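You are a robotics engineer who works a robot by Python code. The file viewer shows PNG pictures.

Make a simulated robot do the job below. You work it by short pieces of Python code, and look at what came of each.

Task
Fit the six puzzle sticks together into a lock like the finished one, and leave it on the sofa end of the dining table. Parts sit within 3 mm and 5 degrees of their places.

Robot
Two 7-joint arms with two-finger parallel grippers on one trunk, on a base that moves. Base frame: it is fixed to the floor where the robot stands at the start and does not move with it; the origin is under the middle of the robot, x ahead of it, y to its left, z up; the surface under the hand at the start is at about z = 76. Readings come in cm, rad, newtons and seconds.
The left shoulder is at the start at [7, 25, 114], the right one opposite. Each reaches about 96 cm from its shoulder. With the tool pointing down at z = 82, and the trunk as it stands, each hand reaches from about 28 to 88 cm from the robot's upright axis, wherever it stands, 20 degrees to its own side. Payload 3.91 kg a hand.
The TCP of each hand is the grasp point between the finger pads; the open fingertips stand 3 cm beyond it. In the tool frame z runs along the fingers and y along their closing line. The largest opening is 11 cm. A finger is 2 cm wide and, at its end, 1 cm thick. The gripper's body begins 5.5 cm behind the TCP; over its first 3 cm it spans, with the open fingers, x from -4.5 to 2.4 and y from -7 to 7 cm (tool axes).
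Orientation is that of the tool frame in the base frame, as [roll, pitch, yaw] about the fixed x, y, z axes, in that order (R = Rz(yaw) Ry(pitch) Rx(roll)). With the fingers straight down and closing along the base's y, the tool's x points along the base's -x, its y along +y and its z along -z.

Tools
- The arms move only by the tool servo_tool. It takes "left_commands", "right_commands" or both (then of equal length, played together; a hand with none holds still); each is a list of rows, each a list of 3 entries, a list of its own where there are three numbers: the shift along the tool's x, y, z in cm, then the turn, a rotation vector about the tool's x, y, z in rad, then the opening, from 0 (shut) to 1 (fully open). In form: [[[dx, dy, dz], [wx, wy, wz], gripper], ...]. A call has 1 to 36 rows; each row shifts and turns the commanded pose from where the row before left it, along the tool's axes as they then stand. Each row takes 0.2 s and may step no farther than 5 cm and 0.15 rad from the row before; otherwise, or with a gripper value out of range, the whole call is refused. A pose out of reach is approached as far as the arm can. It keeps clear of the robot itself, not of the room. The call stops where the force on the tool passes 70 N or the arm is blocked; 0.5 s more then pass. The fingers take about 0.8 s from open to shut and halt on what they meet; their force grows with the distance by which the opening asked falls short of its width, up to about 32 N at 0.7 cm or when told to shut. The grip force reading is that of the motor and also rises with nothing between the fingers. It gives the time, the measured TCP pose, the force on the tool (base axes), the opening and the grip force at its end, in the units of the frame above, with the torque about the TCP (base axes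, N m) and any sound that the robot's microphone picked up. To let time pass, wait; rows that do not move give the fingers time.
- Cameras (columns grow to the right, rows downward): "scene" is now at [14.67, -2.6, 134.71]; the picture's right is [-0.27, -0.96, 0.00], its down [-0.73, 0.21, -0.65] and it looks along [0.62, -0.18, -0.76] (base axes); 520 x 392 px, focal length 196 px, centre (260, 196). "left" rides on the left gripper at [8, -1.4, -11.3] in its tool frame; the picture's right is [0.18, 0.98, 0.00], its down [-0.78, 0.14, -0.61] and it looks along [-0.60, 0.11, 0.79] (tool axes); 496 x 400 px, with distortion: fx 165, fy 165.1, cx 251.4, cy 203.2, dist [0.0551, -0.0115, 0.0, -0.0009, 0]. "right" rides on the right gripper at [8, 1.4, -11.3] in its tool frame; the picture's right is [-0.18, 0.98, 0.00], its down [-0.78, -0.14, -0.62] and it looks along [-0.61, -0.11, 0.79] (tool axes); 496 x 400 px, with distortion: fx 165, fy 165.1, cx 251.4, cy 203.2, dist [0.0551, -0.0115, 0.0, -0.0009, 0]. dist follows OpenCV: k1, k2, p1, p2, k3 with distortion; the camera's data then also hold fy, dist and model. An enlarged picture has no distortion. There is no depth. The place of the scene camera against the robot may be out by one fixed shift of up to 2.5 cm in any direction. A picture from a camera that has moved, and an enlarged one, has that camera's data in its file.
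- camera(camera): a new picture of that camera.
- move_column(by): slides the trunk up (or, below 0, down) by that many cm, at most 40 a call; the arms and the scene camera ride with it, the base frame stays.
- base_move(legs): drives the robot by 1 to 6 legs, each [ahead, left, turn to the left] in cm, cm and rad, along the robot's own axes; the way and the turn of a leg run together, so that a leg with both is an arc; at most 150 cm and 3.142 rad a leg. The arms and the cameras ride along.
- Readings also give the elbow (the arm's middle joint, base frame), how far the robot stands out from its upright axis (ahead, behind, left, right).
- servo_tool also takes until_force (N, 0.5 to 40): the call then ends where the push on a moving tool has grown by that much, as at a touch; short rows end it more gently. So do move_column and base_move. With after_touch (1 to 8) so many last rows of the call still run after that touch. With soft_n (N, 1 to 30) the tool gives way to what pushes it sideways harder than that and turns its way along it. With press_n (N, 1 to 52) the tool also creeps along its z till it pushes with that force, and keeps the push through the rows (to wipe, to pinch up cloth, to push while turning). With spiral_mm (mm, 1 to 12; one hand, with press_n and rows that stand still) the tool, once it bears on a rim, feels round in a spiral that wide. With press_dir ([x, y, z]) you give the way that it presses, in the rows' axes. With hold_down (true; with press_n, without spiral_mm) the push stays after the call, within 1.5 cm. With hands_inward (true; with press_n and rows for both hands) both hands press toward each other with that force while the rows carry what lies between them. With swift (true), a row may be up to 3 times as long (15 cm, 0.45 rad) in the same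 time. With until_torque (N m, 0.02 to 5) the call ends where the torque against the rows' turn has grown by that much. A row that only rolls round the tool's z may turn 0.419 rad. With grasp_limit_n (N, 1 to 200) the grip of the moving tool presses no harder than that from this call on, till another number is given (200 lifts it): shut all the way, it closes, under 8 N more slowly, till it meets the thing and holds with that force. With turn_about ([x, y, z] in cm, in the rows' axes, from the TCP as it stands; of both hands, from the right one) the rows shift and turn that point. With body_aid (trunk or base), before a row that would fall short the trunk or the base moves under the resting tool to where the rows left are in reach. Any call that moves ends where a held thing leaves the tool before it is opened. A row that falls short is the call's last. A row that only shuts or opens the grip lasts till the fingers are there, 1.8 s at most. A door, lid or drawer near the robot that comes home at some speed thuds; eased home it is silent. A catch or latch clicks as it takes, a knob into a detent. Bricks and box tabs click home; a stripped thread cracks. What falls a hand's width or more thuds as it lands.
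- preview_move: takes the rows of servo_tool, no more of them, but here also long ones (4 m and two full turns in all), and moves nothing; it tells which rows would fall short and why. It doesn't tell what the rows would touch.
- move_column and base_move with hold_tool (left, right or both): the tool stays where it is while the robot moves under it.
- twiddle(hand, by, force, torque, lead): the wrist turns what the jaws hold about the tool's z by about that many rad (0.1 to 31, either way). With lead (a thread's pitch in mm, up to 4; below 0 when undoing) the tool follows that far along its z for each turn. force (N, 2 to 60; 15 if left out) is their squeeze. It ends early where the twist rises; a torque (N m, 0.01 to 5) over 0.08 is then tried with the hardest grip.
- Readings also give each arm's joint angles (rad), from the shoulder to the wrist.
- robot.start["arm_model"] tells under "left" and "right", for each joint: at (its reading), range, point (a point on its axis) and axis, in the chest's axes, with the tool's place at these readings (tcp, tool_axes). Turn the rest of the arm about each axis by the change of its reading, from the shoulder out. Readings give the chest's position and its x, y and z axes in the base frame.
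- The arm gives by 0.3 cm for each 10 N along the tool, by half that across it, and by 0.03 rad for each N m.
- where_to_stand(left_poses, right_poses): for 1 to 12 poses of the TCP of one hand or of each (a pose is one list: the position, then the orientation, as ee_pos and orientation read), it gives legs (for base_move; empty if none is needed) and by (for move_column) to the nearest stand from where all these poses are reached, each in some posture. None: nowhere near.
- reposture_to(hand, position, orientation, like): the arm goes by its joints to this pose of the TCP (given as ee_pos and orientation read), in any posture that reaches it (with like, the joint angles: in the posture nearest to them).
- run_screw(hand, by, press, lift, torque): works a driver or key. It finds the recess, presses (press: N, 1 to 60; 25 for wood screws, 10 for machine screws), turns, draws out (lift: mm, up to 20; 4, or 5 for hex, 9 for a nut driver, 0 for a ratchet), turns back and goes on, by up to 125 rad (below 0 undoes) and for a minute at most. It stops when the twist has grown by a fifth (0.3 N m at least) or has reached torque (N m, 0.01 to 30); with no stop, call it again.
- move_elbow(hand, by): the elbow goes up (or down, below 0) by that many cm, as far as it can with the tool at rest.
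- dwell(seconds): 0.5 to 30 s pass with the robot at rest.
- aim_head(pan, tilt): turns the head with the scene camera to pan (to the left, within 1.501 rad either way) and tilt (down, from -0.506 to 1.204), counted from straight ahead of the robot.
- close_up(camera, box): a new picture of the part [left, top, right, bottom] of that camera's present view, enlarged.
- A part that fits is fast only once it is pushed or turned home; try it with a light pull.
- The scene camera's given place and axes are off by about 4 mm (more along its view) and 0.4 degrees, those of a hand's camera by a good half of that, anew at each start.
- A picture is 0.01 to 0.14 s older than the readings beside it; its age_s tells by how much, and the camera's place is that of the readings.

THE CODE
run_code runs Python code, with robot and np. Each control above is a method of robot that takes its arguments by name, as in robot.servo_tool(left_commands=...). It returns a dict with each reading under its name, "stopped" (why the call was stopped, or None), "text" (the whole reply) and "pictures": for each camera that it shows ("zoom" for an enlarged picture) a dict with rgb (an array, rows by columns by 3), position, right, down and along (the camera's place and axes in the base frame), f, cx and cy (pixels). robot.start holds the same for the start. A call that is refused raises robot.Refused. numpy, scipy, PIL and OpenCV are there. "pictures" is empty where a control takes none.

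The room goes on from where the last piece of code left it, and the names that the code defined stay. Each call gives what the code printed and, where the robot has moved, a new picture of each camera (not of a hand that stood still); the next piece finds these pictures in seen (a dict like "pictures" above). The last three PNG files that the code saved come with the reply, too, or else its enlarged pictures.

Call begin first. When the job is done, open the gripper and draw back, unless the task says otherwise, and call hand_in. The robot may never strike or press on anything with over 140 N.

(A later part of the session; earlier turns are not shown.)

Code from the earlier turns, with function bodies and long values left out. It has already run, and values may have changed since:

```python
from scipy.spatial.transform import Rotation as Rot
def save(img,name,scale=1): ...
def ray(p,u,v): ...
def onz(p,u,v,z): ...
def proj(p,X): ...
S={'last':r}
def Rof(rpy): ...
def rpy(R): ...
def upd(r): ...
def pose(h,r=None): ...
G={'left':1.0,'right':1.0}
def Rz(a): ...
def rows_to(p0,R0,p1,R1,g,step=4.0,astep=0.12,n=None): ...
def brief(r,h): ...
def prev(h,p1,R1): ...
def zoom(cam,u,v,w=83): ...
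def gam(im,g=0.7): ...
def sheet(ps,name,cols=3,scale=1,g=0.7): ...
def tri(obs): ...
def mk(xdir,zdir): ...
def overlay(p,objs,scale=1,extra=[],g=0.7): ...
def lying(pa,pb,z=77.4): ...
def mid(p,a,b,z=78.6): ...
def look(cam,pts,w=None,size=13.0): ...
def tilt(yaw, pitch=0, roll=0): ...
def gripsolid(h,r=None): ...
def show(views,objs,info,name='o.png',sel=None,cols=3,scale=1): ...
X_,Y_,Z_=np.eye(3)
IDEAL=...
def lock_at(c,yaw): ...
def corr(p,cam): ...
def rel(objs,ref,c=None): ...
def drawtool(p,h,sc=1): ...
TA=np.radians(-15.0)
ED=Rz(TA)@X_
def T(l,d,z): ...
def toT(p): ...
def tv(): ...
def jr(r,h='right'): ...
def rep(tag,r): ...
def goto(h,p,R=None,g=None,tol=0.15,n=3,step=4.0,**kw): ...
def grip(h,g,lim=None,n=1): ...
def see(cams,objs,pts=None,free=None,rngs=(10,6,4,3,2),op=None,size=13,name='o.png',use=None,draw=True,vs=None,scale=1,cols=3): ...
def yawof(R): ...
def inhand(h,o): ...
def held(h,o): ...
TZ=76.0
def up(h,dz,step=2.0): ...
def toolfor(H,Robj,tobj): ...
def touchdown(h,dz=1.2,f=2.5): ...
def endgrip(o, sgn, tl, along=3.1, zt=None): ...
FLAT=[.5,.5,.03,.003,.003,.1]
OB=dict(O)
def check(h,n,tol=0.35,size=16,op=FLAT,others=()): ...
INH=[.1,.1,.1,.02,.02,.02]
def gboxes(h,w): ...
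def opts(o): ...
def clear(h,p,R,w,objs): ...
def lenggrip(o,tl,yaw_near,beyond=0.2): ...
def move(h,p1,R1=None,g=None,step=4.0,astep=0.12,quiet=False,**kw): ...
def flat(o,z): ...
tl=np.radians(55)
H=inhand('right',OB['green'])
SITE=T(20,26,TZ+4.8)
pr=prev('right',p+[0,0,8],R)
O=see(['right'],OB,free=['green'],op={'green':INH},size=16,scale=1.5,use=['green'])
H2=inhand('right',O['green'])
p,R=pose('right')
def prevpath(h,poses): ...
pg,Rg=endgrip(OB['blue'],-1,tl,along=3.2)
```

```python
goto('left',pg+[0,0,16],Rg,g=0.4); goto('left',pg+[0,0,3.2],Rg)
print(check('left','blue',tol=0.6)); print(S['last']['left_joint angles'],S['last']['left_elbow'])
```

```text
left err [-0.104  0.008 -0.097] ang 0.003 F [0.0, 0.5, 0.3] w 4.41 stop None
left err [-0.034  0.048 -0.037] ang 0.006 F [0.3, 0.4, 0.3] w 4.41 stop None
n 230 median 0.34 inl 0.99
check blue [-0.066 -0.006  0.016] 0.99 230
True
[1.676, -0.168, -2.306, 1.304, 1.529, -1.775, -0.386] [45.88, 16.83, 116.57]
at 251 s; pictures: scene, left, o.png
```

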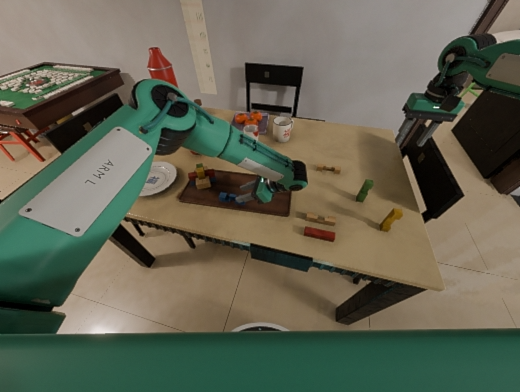

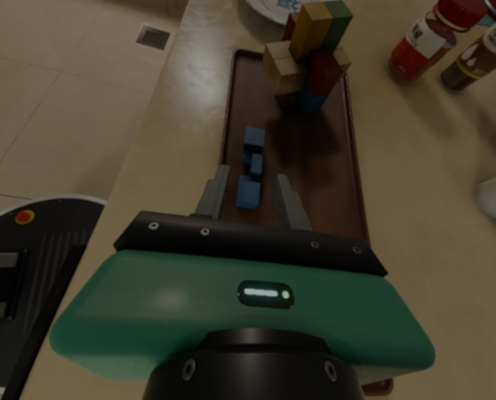

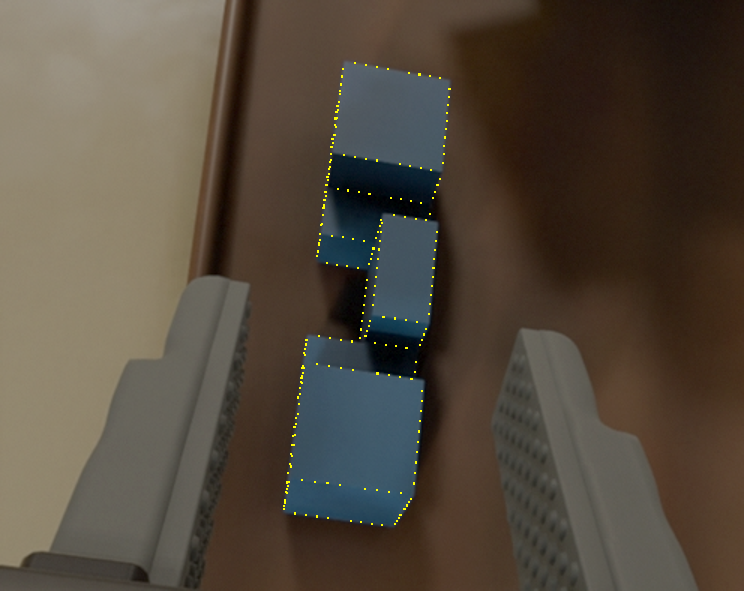

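```python
grip('left',0.30)
pg,Rg=endgrip(OB['blue'],-1,tl,along=3.2)
goto('left',pg+[0,0,2.6],Rg,tol=0.1)
assert check('left','blue',tol=0.5)
pg,Rg=endgrip(OB['blue'],-1,tl,along=3.2)
r=move('left',pg+[0,0,0.15],Rg,step=0.4,until_force=4)
assert check('left','blue',tol=0.5)
print(pose('left')[0]-pg)
if np.linalg.norm(pose('left')[0]-pg)<0.5:
    grip('left',0.0,lim=30,n=2)
    check('left','blue',tol=0.6); HB=inhand('left',OB['blue']); print(HB)
```

```text
left t 251.3 pos [59.37, 4.21, 82.49] rpy [3.14, -0.965, 1.351] F [0.9, 0.3, 0.0] M [0.01, -0.02, -0.01] w 3.34 gf 0.2 stop None
left err [0.036 0.086 0.007] ang 0.005 F [0.3, 0.0, -0.3] w 3.34 stop None
n 237 median 0.26 inl 1.0
check blue [0.075 0.03  0.015] 1.0 237
left t 255.7 pos [59.27, 4.1, 79.54] rpy [-3.141, -0.961, 1.344] F [-0.5, 0.5, 0.5] M [-0.03, 0.0, -0.03] w 3.34 gf 0.0 stop None
n 229 median 0.2 inl 0.98
check blue [-0.026  0.026  0.005] 0.98 229
[-0.141 -0.088  0.173]
left t 256.4 pos [59.28, 4.11, 79.55] rpy [-3.136, -0.961, 1.341] F [-0.2, 0.4, 0.9] M [0.06, -0.01, -0.02] w 2.27 gf 32.1 stop None
n 213 median 0.23 inl 0.99
check blue [-0.089 -0.074 -0.004] 0.99 213
('blue', array([[ 0.573, -0.007,  0.82 ],
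       [-0.005, -1.   , -0.005],
       [ 0.82 , -0.001, -0.573]]), array([1.75 , 0.011, 5.72 ]))
at 256 s; pictures: scene, left, o.png
```

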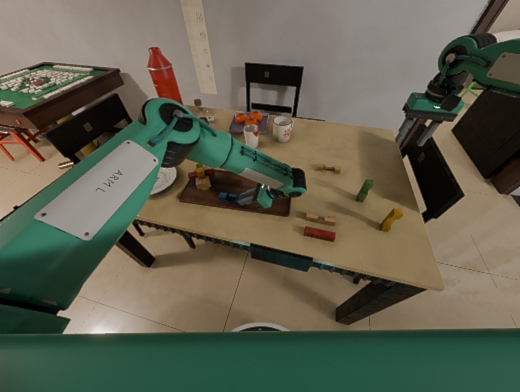

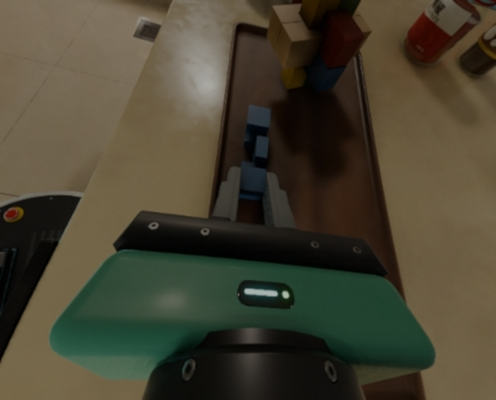

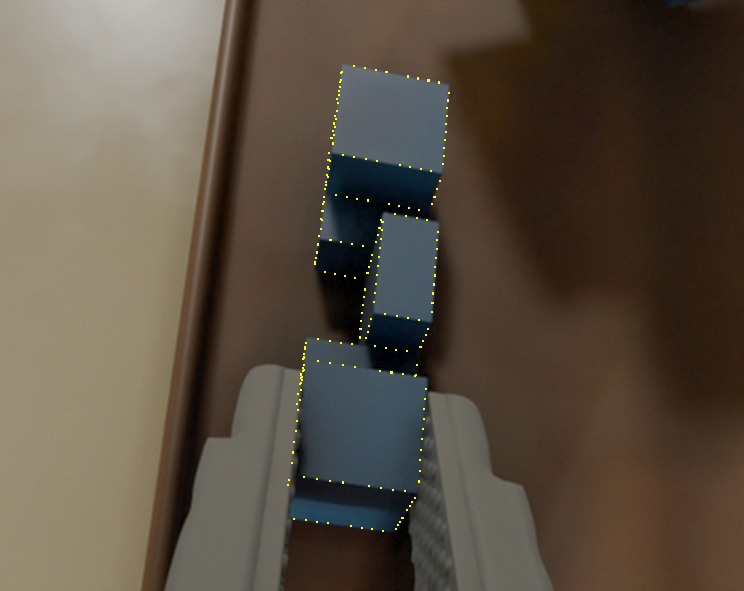

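```python
up('left',17)
move('left',T(62,15,100),tilt(TA,0))
move('left',T(68,15,98),tilt(TA+np.pi/2,-tl))
print(S['last']['left_joint angles'])
move('right',T(33,18,102),tilt(TA))
x,y,hd=S['last']['robot x, y, heading']
tgt=T(27,-33,0); d=Rz(-hd)@(tgt-[x,y,0]); print(d)
r=upd(robot.base_move(legs=[[float(d[0]),float(d[1]),0.0],[0,0,float(TA-hd)]])); print(r['text'])
r=upd(robot.aim_head(pan=-0.1,tilt=0.8))
```

```text
left t 258.7 pos [59.26, 4.4, 96.65] rpy [-3.137, -0.96, 1.343] F [-0.2, 0.3, -0.1] M [0.0, -0.01, 0.0] w 2.27 gf 32.2 stop None
left t 262.1 pos [59.78, 5.47, 99.91] rpy [3.141, 0.004, 2.88] F [0.0, -0.6, 0.0] M [0.01, -0.01, 0.01] w 2.27 gf 31.9 stop None
left t 265.6 pos [61.17, 11.47, 98.3] rpy [-3.138, -0.96, -1.835] F [0.2, 0.5, -0.5] M [0.04, -0.02, -0.01] w 2.27 gf 32.0 stop None
[1.588, 0.756, -1.705, 1.543, 2.522, -1.072, 1.78]
right t 267.4 pos [55.08, -23.25, 102.13] rpy [-3.138, 0.005, 2.876] F [-0.2, -0.8, 0.5] M [0.0, 0.01, -0.01] w 4.98 gf 0.0 stop None
[  4.375 -15.952   0.   ]
time: 269.9
left_ee_pos: [66.58, -20.64, 98.1]
left_orientation: [-3.138, -0.96, -2.094]
left_ft_force: [0.1, 0.3, -0.1]
left_moment: [0.01, -0.01, -0.03]
left_grip_width: 2.27
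left_gripper_force: 31.9
left_joint angles: [1.585, 0.756, -1.707, 1.541, 2.52, -1.07, 1.775]
left_elbow: [53.47, 23.48, 113.67]
right_ee_pos: [51.88, -52.44, 102.05]
right_orientation: [-3.139, 0.003, 2.617]
right_ft_force: [-1.5, 0.3, -1.1]
right_moment: [-0.01, -0.01, 0.02]
right_grip_width: 4.98
right_gripper_force: 0.0
right_joint angles: [2.035, 0.815, -1.967, 1.894, -1.293, 1.429, -1.88]
right_elbow: [23.1, -75.87, 125.9]
trunk travel left (down, up): [-57.3, 36.7]
robot x, y, heading: [4.67, -16.38, -0.258]
stands out: [71.1, 29.0, 58.8, 60.9]
chest position: [4.91, -16.18, 113.76]
chest axes: [[0.9668, -0.2557, -0.0043], [0.2557, 0.9668, -0.0007], [0.0043, -0.0004, 1.0]]
head pan, tilt: [0.0, 0.86]
at 271 s; pictures: scene, right, left
```

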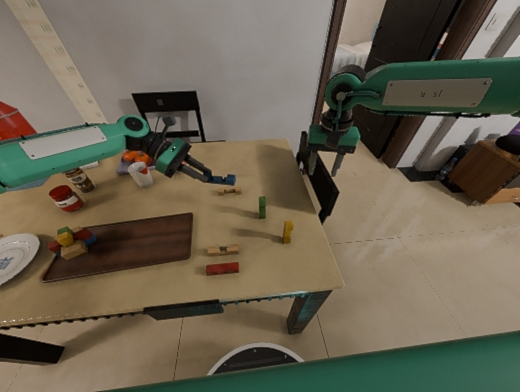

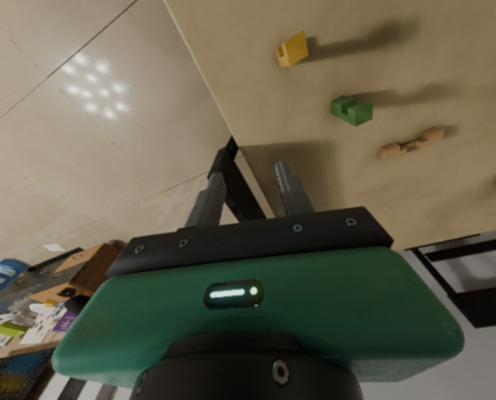

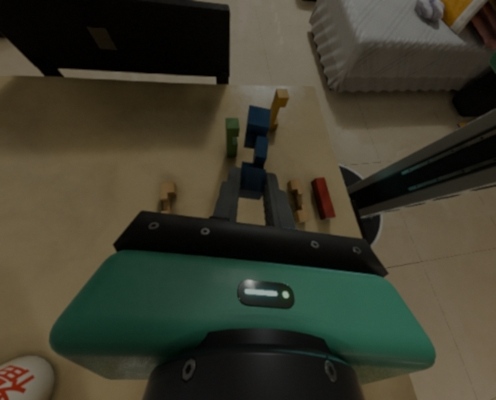

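```python
goto('right',T(17,30,97),tilt(TA),g=1.0)
OB['blue']=held('left',HB)
O=see(['right'],OB,free=['green','yellow','w1','w2','red'],op={n:FLAT for n in OB},rngs=(20,12,6,3,2),use=['green','yellow','w1','w2','red'])
for n in O: print(n,toT(O[n][2]),O[n][2]-OB[n][2],np.degrees(yawof(O[n][1][:,[2,0,1]] if n in('green','yellow') else O[n][1])))
OB=dict(O)
def frame(o,ref):
    k,R,t=o; Rs=R@IDEAL[ref][1].T; return Rs,t-Rs@IDEAL[ref][2]
Rs,cs=frame(flat(OB['green'],TZ+4.8),'green')
def target(h,H,n,off=(0,0,0),rv=(0,0,0)):
    return toolfor(H,Rs@Rot.from_rotvec(rv).as_matrix()@IDEAL[n][1],cs+Rs@(IDEAL[n][2]+np.array(off)))
p,R=target('left',HB,'blue',(-3,0,0.4)); print(toT(p),rpy(R),clear('left',p,R,2.3,{n:OB[n] for n in OB if n!='blue'}))
prevpath('left',[(p+[0,0,12],R),(p,R)])
```

```text
right err [0.102 0.004 0.01 ] ang 0.001 F [1.0, -0.1, -0.7] w 11.01 stop None
n 342 median 0.35 inl 0.89
w1 [33.803 14.034 77.176] [0. 0. 0.] 75.13093842574861
w2 [32.092 40.966 77.172] [-0.154  0.244 -0.008] -105.0581427124722
yellow [13.055 15.956 80.799] [-0.224  0.13  -0.003] 164.66225273780609
green [20.076 27.241 80.781] [-0.074  0.028 -0.006] 164.69881167368212
red [33.986  7.822 77.193] [0. 0. 0.] 74.82092085714737
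blue [32.844 26.922 96.123] [0. 0. 0.] -119.54733568110328
[25.789 23.098 81.841] [-3.132228809080198, -0.9611396996488856, -1.8500904050503049] {'w1': 4.99, 'green': 1.76, 'table_f': 3.29}
2 every row is in reach
at 274 s; pictures: scene, right, o.png
```

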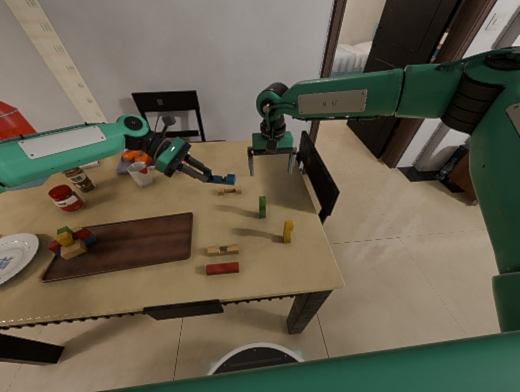

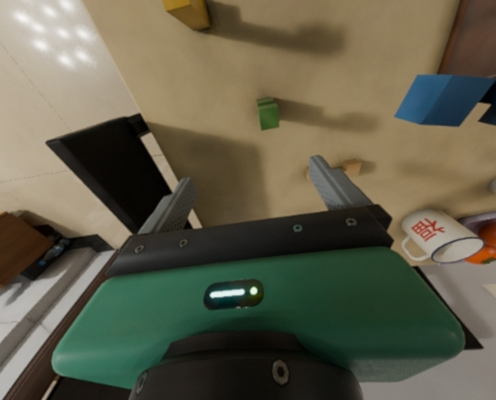

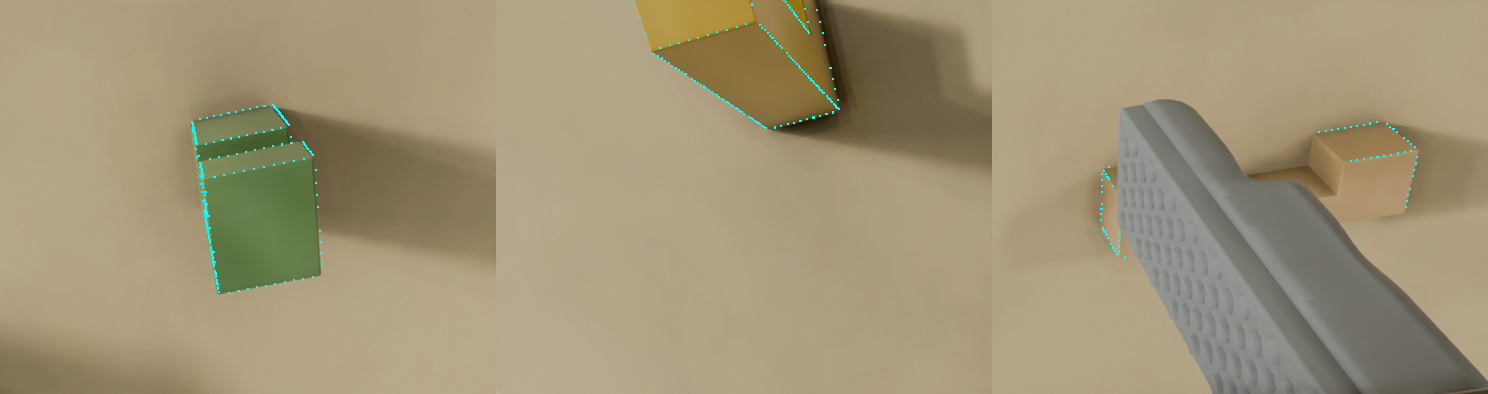

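```python
goto('right',T(14,26,95),tilt(TA))
goto('left',p+[0,0,10],R); goto('left',p,R,step=2)
STAND=[.5,.5,.02,.003,.003,.1]; HELD=[.3,.3,.3,.02,.02,.02]
def relto(O,a,ref):
    Rr,cr=frame(O[ref],ref); k,R,t=O[a]
    return Rr.T@(t-cr)-IDEAL[a][2],np.degrees(Rot.from_matrix(Rr.T@R@IDEAL[a][1].T).as_rotvec())
def meas1(cams=('left','right'),opg=STAND):
    OB['blue']=held('left',HB)
    O=see(cams,OB,pts=[(OB['blue'][2]+OB['green'][2])/2],free=['blue','green'],op={'blue':HELD,'green':opg},use=['blue','green'],size=15,scale=1.8,vs={c:(0.15,0.004) for c in cams},cols=2)
    d,rv=relto(O,'blue','green'); print('blue rel green',d,rv,'green',toT(O['green'][2]),np.degrees(Rot.from_matrix(frame(O['green'],'green')[0]).as_euler('xyz')))
    return O,d,rv
for cams in [('left',),('right',),('left','right')]: O,d,rv=meas1(cams)
print(inhand('left',O['blue']),S['last']['left_joint angles'])
```

```text
right err [0.062 0.006 0.1  ] ang 0.003 F [0.2, -0.1, -0.5] w 11.01 stop None
left err [-0.056  0.078 -0.101] ang 0.007 F [-0.7, -0.5, 0.2] w 2.27 stop None
left err [ 0.154 -0.012 -0.121] ang 0.01 F [-0.1, -0.4, 0.6] w 2.27 stop None
n 382 median 0.21 inl 0.99
blue rel green [-2.919  0.32   0.264] [ 0.134 -0.264  0.327] green [19.866 27.399 80.781] [  0.271   0.031 -15.567]
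n 380 median 0.15 inl 0.99
blue rel green [-2.947  0.222  0.315] [ 0.473 -0.66   0.521] green [19.995 27.268 80.778] [  0.18    0.026 -15.744]
n 773 median 0.29 inl 0.99
blue rel green [-2.911  0.26   0.186] [ 0.211 -0.462  0.308] green [19.946 27.306 80.781] [  0.193   0.001 -15.572]
('blue', array([[ 0.572, -0.003,  0.82 ],
       [-0.001, -1.   , -0.003],
       [ 0.82 ,  0.001, -0.572]]), array([1.622, 0.044, 5.672])) [1.41, 0.576, -1.901, 1.696, 2.271, -0.405, 2.032]
at 281 s; pictures: scene, right, left, o.png
```

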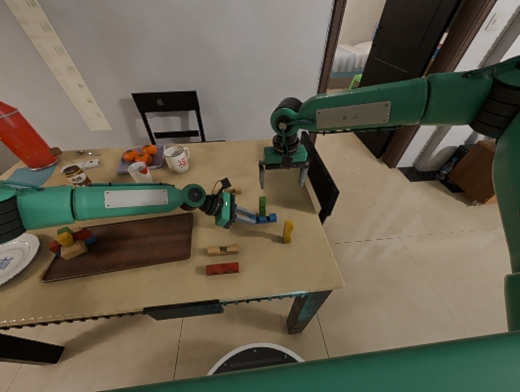

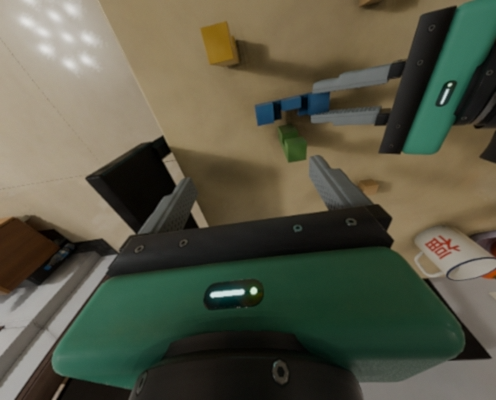

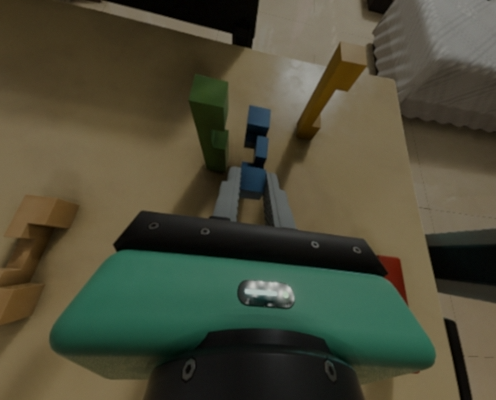

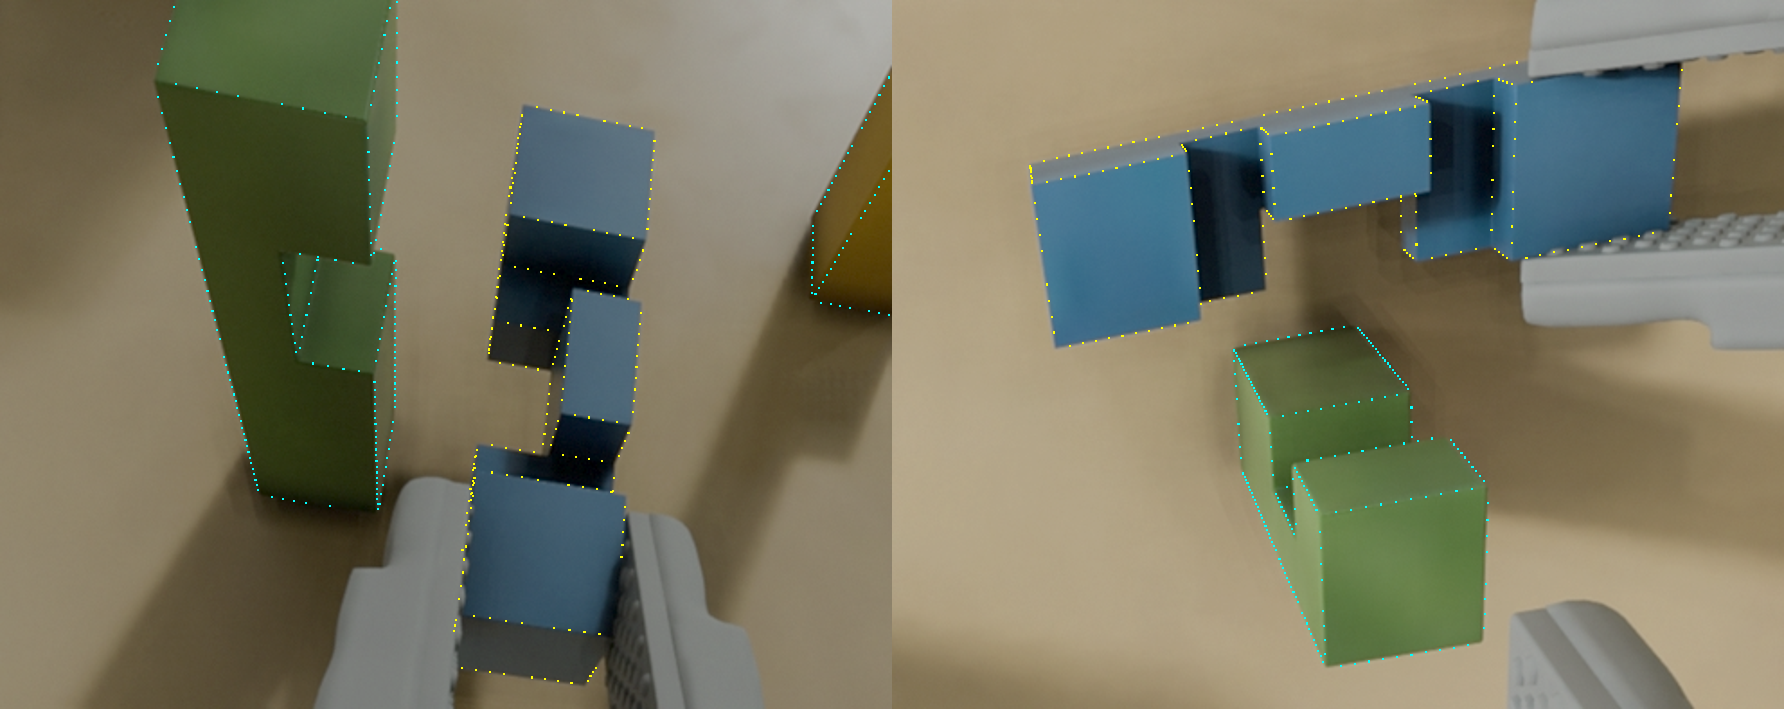

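```python
def nudge(h,dp,drv=(0,0,0),about=None,step=0.15,**kw):
    # dp (cm) and drv (deg) in the site frame; turn about a base point
    p,R=pose(h); dR=Rot.from_rotvec(Rs@np.radians(drv)).as_matrix(); c=p if about is None else np.array(about)
    p1=c+dR@(p-c)+Rs@np.array(dp,float)
    return move(h,p1,dR@R,step=step,astep=0.03,quiet=True,**kw)
goto('right',T(18.5,25,93),tilt(TA))
O,d,rv=meas1(); OB['green']=O['green']; HB=inhand('left',O['blue'])
want=np.array([-1.45,0,0.4])
for i in range(6):
    r=nudge('left',want-d,-rv if i==0 else (0,0,0),about=O['blue'][2],step=0.4)
    O,d,rv=meas1()
    if abs(d[1])<0.03 and abs(d[0]-want[0])<0.15: break
```

```text
right err [ 0.104  0.001 -0.01 ] ang 0.008 F [0.2, -0.1, 0.0] w 11.01 stop None
n 708 median 0.27 inl 0.97
blue rel green [-2.93   0.288  0.149] [ 0.057 -0.523  0.336] green [19.975 27.337 80.781] [  0.243   0.009 -15.556]
n 614 median 0.25 inl 0.98
blue rel green [-1.457 -0.047  0.366] [ 0.178  0.103 -0.094] green [19.966 27.365 80.781] [  0.217   0.034 -15.802]
n 615 median 0.26 inl 0.99
blue rel green [-1.45   0.065  0.36 ] [ 0.041  0.055 -0.008] green [19.962 27.424 80.782] [  0.227   0.036 -15.896]
n 607 median 0.23 inl 0.99
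blue rel green [-1.45  -0.002  0.453] [ 0.126  0.129 -0.022] green [19.953 27.358 80.783] [  0.236   0.016 -15.811]
at 285 s; pictures: scene, right, left, o.png
```

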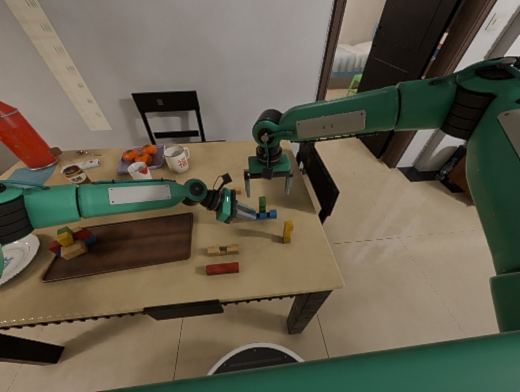

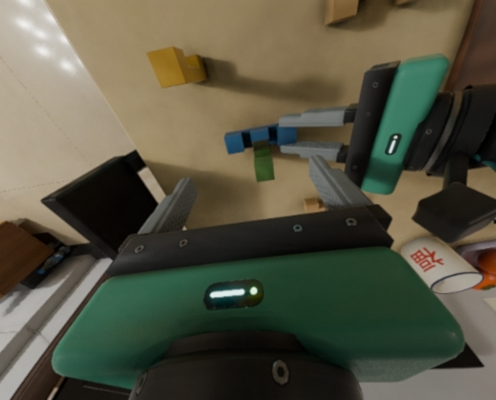

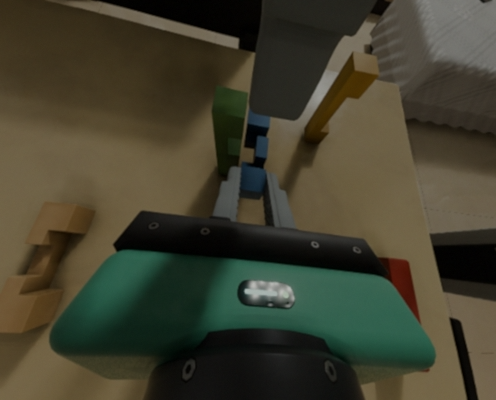

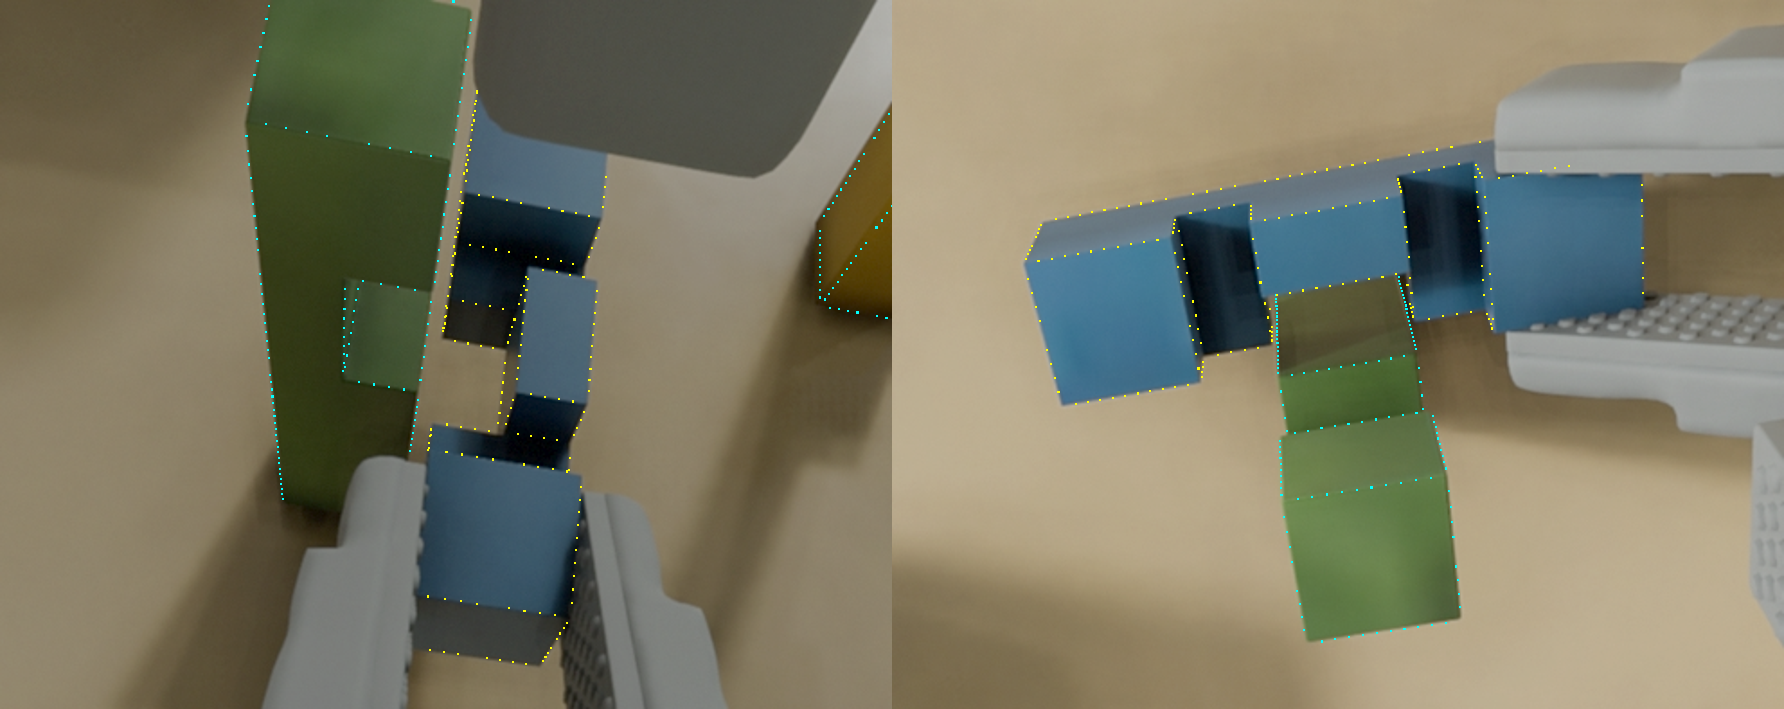

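```python
ROCK=[.4,.4,.05,.05,.05,.05]
OB['green']=O['green']; g0=O['green'][2].copy()
for i in range(8):
    stepx=min(0.22 if d[0]<-0.9 else 0.35,-0.08-d[0])
    r=nudge('left',[stepx,-d[1]*0.7 if abs(d[1])>0.025 else 0,0],step=0.2)
    O,d,rv=meas1(opg=ROCK); OB['green']=O['green']
    lean=np.degrees(np.arccos(-O['green'][1][2,0])); print('   lean',round(lean,2),'F',r['left_ft_force'])
    if lean>1.5 or d[0]>-0.15: break
```

```text
n 551 median 0.23 inl 0.97
blue rel green [-1.225 -0.096  0.452] [ 0.235 -0.016 -0.274] green [19.92  27.357 80.789] [  0.17    0.078 -15.589]
   lean 0.19 F [0.5, 0.6, -0.7]
n 541 median 0.24 inl 0.98
blue rel green [-0.956 -0.022  0.431] [ 0.161 -0.078  0.894] green [19.987 27.367 80.803] [  0.288   0.097 -16.712]
   lean 0.3 F [0.2, 0.9, -0.3]
n 522 median 0.23 inl 0.98
blue rel green [-0.745 -0.022  0.404] [0.16  0.04  1.054] green [20.011 27.295 80.808] [  0.301   0.054 -16.829]
   lean 0.31 F [-0.7, 0.0, -0.8]
n 513 median 0.22 inl 0.97
blue rel green [-0.435 -0.051  0.491] [ 0.048  0.027 -0.344] green [19.973 27.271 80.808] [  0.356   0.018 -15.482]
   lean 0.36 F [1.0, 0.0, -0.2]
n 492 median 0.25 inl 0.99
blue rel green [-0.185  0.018  0.514] [ 0.261 -0.049  0.029] green [20.006 27.356 80.811] [  0.173   0.115 -15.907]
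   lean 0.21 F [-0.1, 0.8, 1.1]
n 469 median 0.23 inl 0.97
blue rel green [-0.03   0.005  0.418] [0.162 0.002 0.134] green [20.08  27.327 80.814] [  0.274   0.023 -15.958]
   lean 0.27 F [0.1, -0.4, -0.1]
at 289 s; pictures: scene, left, o.png
```

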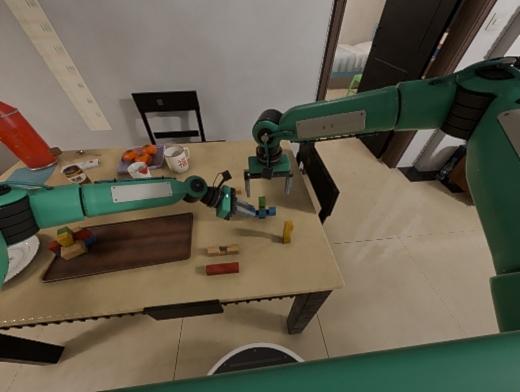

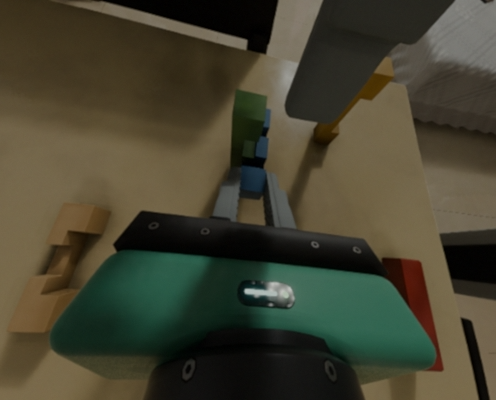

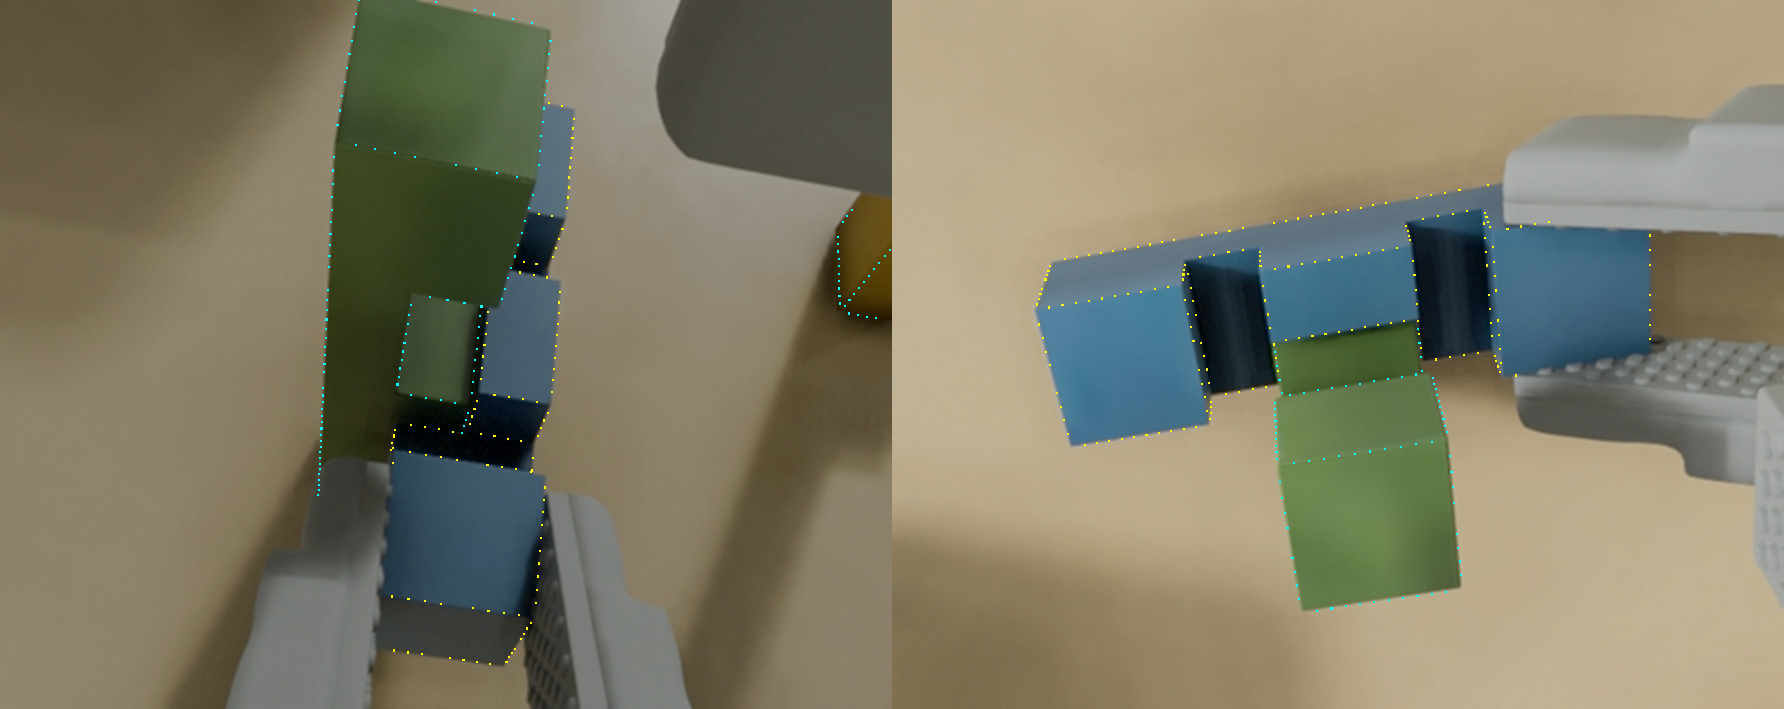

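```python
OB['blue']=O['blue']; HB=inhand('left',O['blue'])
Rs,cs=frame(flat(OB['green'],TZ+4.8),'green')
k,Ry,ty=OB['yellow']; ny=Ry[:,2]; yw=np.arctan2(ny[1],ny[0]); yw=yw-2*np.pi if yw>0 else yw
Rg=tilt(yw); pg=ty+[0,0,5.4]-0.3*ny
Hy=('yellow',Rg.T@Ry,Rg.T@(ty-pg))
p,R=toolfor(Hy,Rs@mk(-Z_,X_),cs+Rs@[-1.2,0,0])
print(np.degrees(yw),Ry[:,0])
prevpath('right',[(T(13,18,99),tilt(TA)),(T(13,17,99),tilt(TA-np.pi/2)),(pg+[0,0,6],Rg),(pg,Rg),(pg+[0,0,1.5],Rg),(T(15,16,88),tilt(TA-np.pi/2)),(T(17,17,88),tilt(TA)),(p-4*ED,R),(p,R)])
```

```text
-195.33774726219391 [ 0.001 -0.001 -1.   ]
17 every row is in reach
at 289 s; pictures: scene
```

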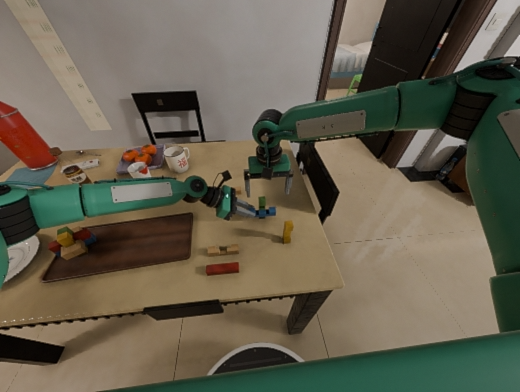

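```python
move('right',T(13,18,95),tilt(TA),g=0.4); move('right',T(13,16,94),tilt(TA-np.pi/2)); goto('right',pg+[0,0,4],Rg)
assert check('right','yellow',tol=0.6,op=STAND)
k,Ry,ty=OB['yellow']; ny=Ry[:,2]; Rg=tilt(np.arctan2(ny[1],ny[0])); pg=ty+[0,0,5.4]-0.3*ny
r=move('right',pg,Rg,step=0.8,until_force=4)
assert not r['stopped'] and check('right','yellow',tol=0.5,op=STAND)
print(Rg.T@(pose('right')[0]-(OB['yellow'][2]+[0,0,5.4]-0.3*ny)))
grip('right',0.0,lim=15,n=2)
check('right','yellow',tol=0.6,op=ROCK); Hy=inhand('right',OB['yellow']); print(Hy)
```

```text
right t 290.4 pos [49.84, -42.46, 94.89] rpy [3.134, 0.004, 2.882] F [0.7, 1.2, -0.1] M [0.0, 0.03, 0.02] w 7.99 gf 0.1 stop None
right t 294.2 pos [48.18, -42.01, 93.94] rpy [-3.139, 0.005, 1.309] F [-0.2, -1.1, -0.5] M [-0.04, -0.02, -0.01] w 4.38 gf 0.1 stop None
right err [-0.071  0.019  0.071] ang 0.006 F [0.5, -0.1, 0.2] w 4.38 stop None
n 188 median 0.5 inl 0.98
check yellow [-0.053 -0.127 -0.007] 0.98 188
right t 300.4 pos [48.23, -42.16, 86.17] rpy [-3.141, -0.001, -0.292] F [0.8, -1.1, 0.1] M [-0.01, 0.02, 0.02] w 4.38 gf 0.1 stop None
n 174 median 0.32 inl 0.95
check yellow [ 0.096 -0.028 -0.01 ] 0.95 174
[-0.088  0.026  0.012]
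right t 302.2 pos [48.25, -42.15, 86.19] rpy [3.14, 0.005, -0.291] F [1.1, 0.0, 0.0] M [0.0, 0.0, -0.02] w 2.31 gf 15.7 stop None
n 170 median 0.26 inl 0.93
check yellow [ 0.082 -0.036 -0.027] 0.93 170
('yellow', array([[ 0.003,  0.024, -1.   ],
       [-0.002,  1.   ,  0.024],
       [ 1.   ,  0.002,  0.003]]), array([-0.113, -0.008,  5.436]))
at 302 s; pictures: scene, right, o.png
```

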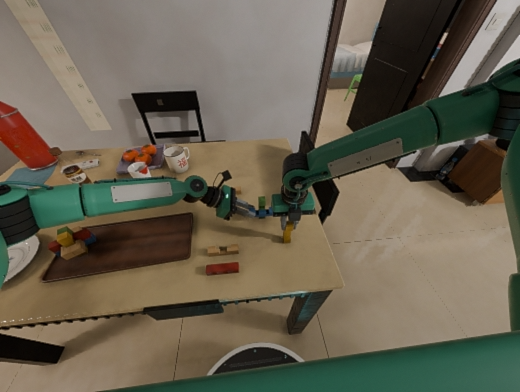

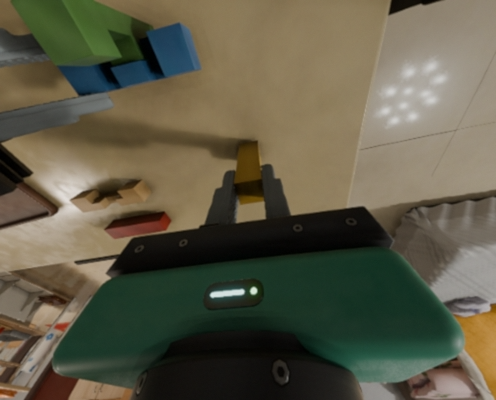

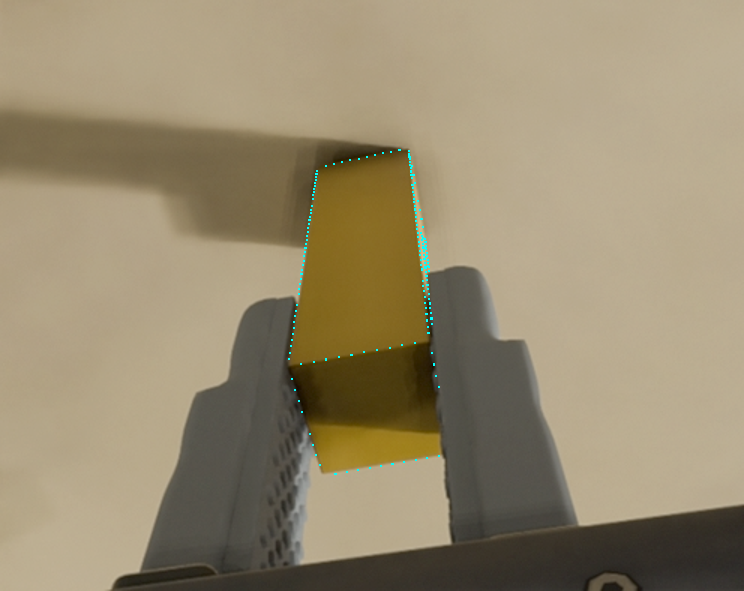

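```python
up('right',1.5)
z=pose('right')[0][2]
move('right',T(14,16,z),tilt(TA-np.pi/2)); move('right',T(16,17,z),tilt(TA))
p,R=target('right',Hy,'yellow',(-3.5,0,0.25))
goto('right',p+[0,0,0.6],R,step=2)
def meas2(cams=('left','right'),yheld=True,bheld=True):
    if bheld: OB['blue']=held('left',HB)
    if yheld: OB['yellow']=held('right',Hy)
    O=see(cams,OB,pts=[(OB['blue'][2]+OB['green'][2]+OB['yellow'][2])/3+[0,0,1]],free=['blue','green','yellow'],op={'blue':HELD,'green':ROCK,'yellow':HELD if yheld else ROCK},use=['blue','green','yellow'],size=16,scale=1.8,vs={c:(0.15,0.004) for c in cams},cols=2)
    db,rb=relto(O,'blue','green'); dy,ry=relto(O,'yellow','green')
    print('blue',db,rb,'\nyellow',dy,ry,'\ngreen',toT(O['green'][2]),np.degrees(Rot.from_matrix(frame(O['green'],'green')[0]).as_euler('xyz')))
    OB['green']=O['green']
    return O,db,rb,dy,ry
O,db,rb,dy,ry=meas2()
```

```text
right t 302.8 pos [48.34, -42.1, 87.83] rpy [3.14, 0.005, -0.291] F [0.4, 0.1, -1.2] M [-0.01, 0.03, 0.01] w 2.31 gf 15.0 stop None
right t 306.0 pos [48.22, -41.03, 87.45] rpy [3.14, 0.001, 1.304] F [-0.1, -0.1, -0.4] M [0.02, 0.0, -0.02] w 2.31 gf 15.8 stop None
right t 309.2 pos [49.82, -39.44, 88.05] rpy [3.139, -0.003, 2.883] F [-1.3, -0.3, -0.7] M [-0.03, 0.01, 0.02] w 2.31 gf 15.9 stop None
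right err [-0.054 -0.041  0.054] ang 0.007 F [0.3, -0.5, 0.1] w 2.31 stop None
n 551 median 0.36 inl 0.96
blue [-0.028  0.03   0.467] [-0.047 -0.087 -0.181] 
yellow [-3.383 -0.002  0.905] [-0.434  0.024 -0.928] 
green [20.075 27.39  80.788] [  0.502   0.16  -15.693]
at 312 s; pictures: scene, right, o.png
```

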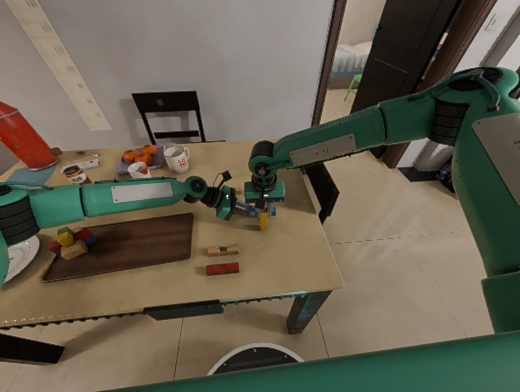

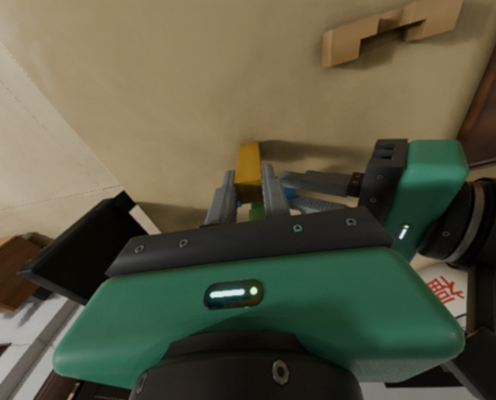

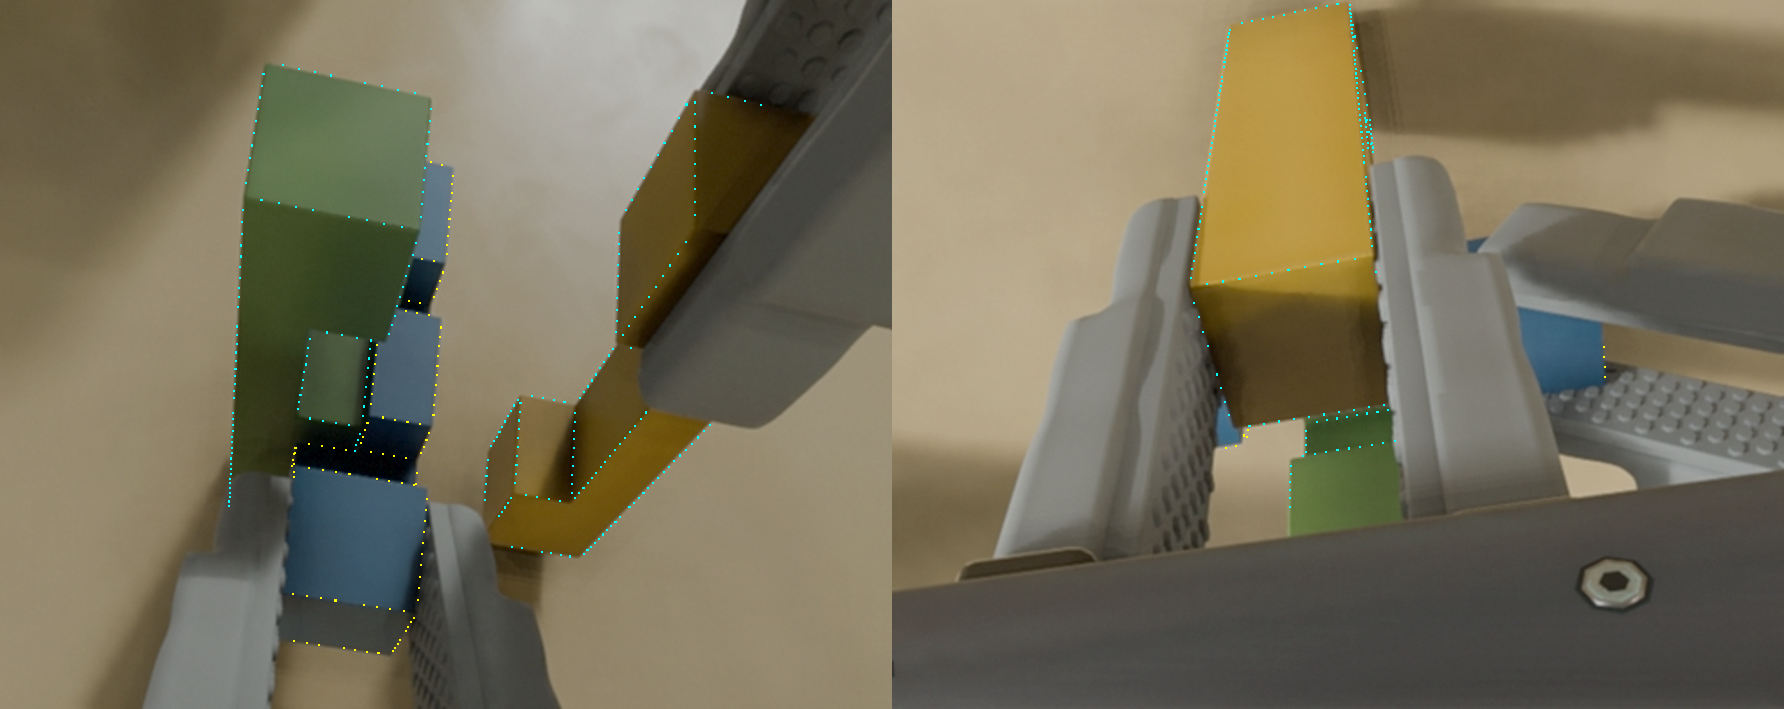

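```python
Hy=inhand('right',O['yellow']); HB=inhand('left',O['blue'])
r=nudge('right',np.array([-1.7,0,0.22])-dy,-ry*[0.5,0.5,1],about=O['yellow'][2],step=0.4)
O,db,rb,dy,ry=meas2()
for i in range(7):
    if dy[0]>-0.12: break
    sx=min(0.55,-0.06-dy[0])
    r=nudge('right',[sx,-dy[1]*0.8,(0.2-dy[2])*0.8],step=0.2,until_force=3)
    print(r['stopped'],r['right_ft_force'])
    O,db,rb,dy,ry=meas2()
    if r['stopped'] or np.degrees(np.arccos(-O['green'][1][2,0]))>1.5: break
```

```text
n 479 median 0.33 inl 0.96
blue [-0.042 -0.007  0.425] [-0.08   0.304 -0.473] 
yellow [-1.606 -0.025  0.329] [-0.482 -0.015 -0.39 ] 
green [20.124 27.374 80.78 ] [  0.429  -0.004 -15.332]
None [0.6, -0.5, 0.0]
n 437 median 0.3 inl 0.95
blue [-0.04   0.016  0.427] [-0.055  0.381 -0.555] 
yellow [-1.084  0.095  0.184] [-0.03  -0.1   -0.419] 
green [20.128 27.377 80.787] [  0.37    0.055 -15.289]
None [0.2, -0.1, 0.2]
n 437 median 0.26 inl 0.96
blue [-0.031 -0.013  0.412] [ 0.056 -0.174 -0.279] 
yellow [-0.491 -0.062  0.171] [ 0.142 -0.175 -0.255] 
green [20.106 27.321 80.791] [  0.265   0.121 -15.563]
None [0.6, -0.3, -0.5]
n 410 median 0.26 inl 0.96
blue [-0.014  0.014  0.472] [ 0.154 -0.057  0.507] 
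yellow [-0.052 -0.044  0.11 ] [ 0.406 -0.008  1.1  ] 
green [20.074 27.318 80.791] [  0.067  -0.023 -16.428]
at 316 s; pictures: scene, right, o.png
```

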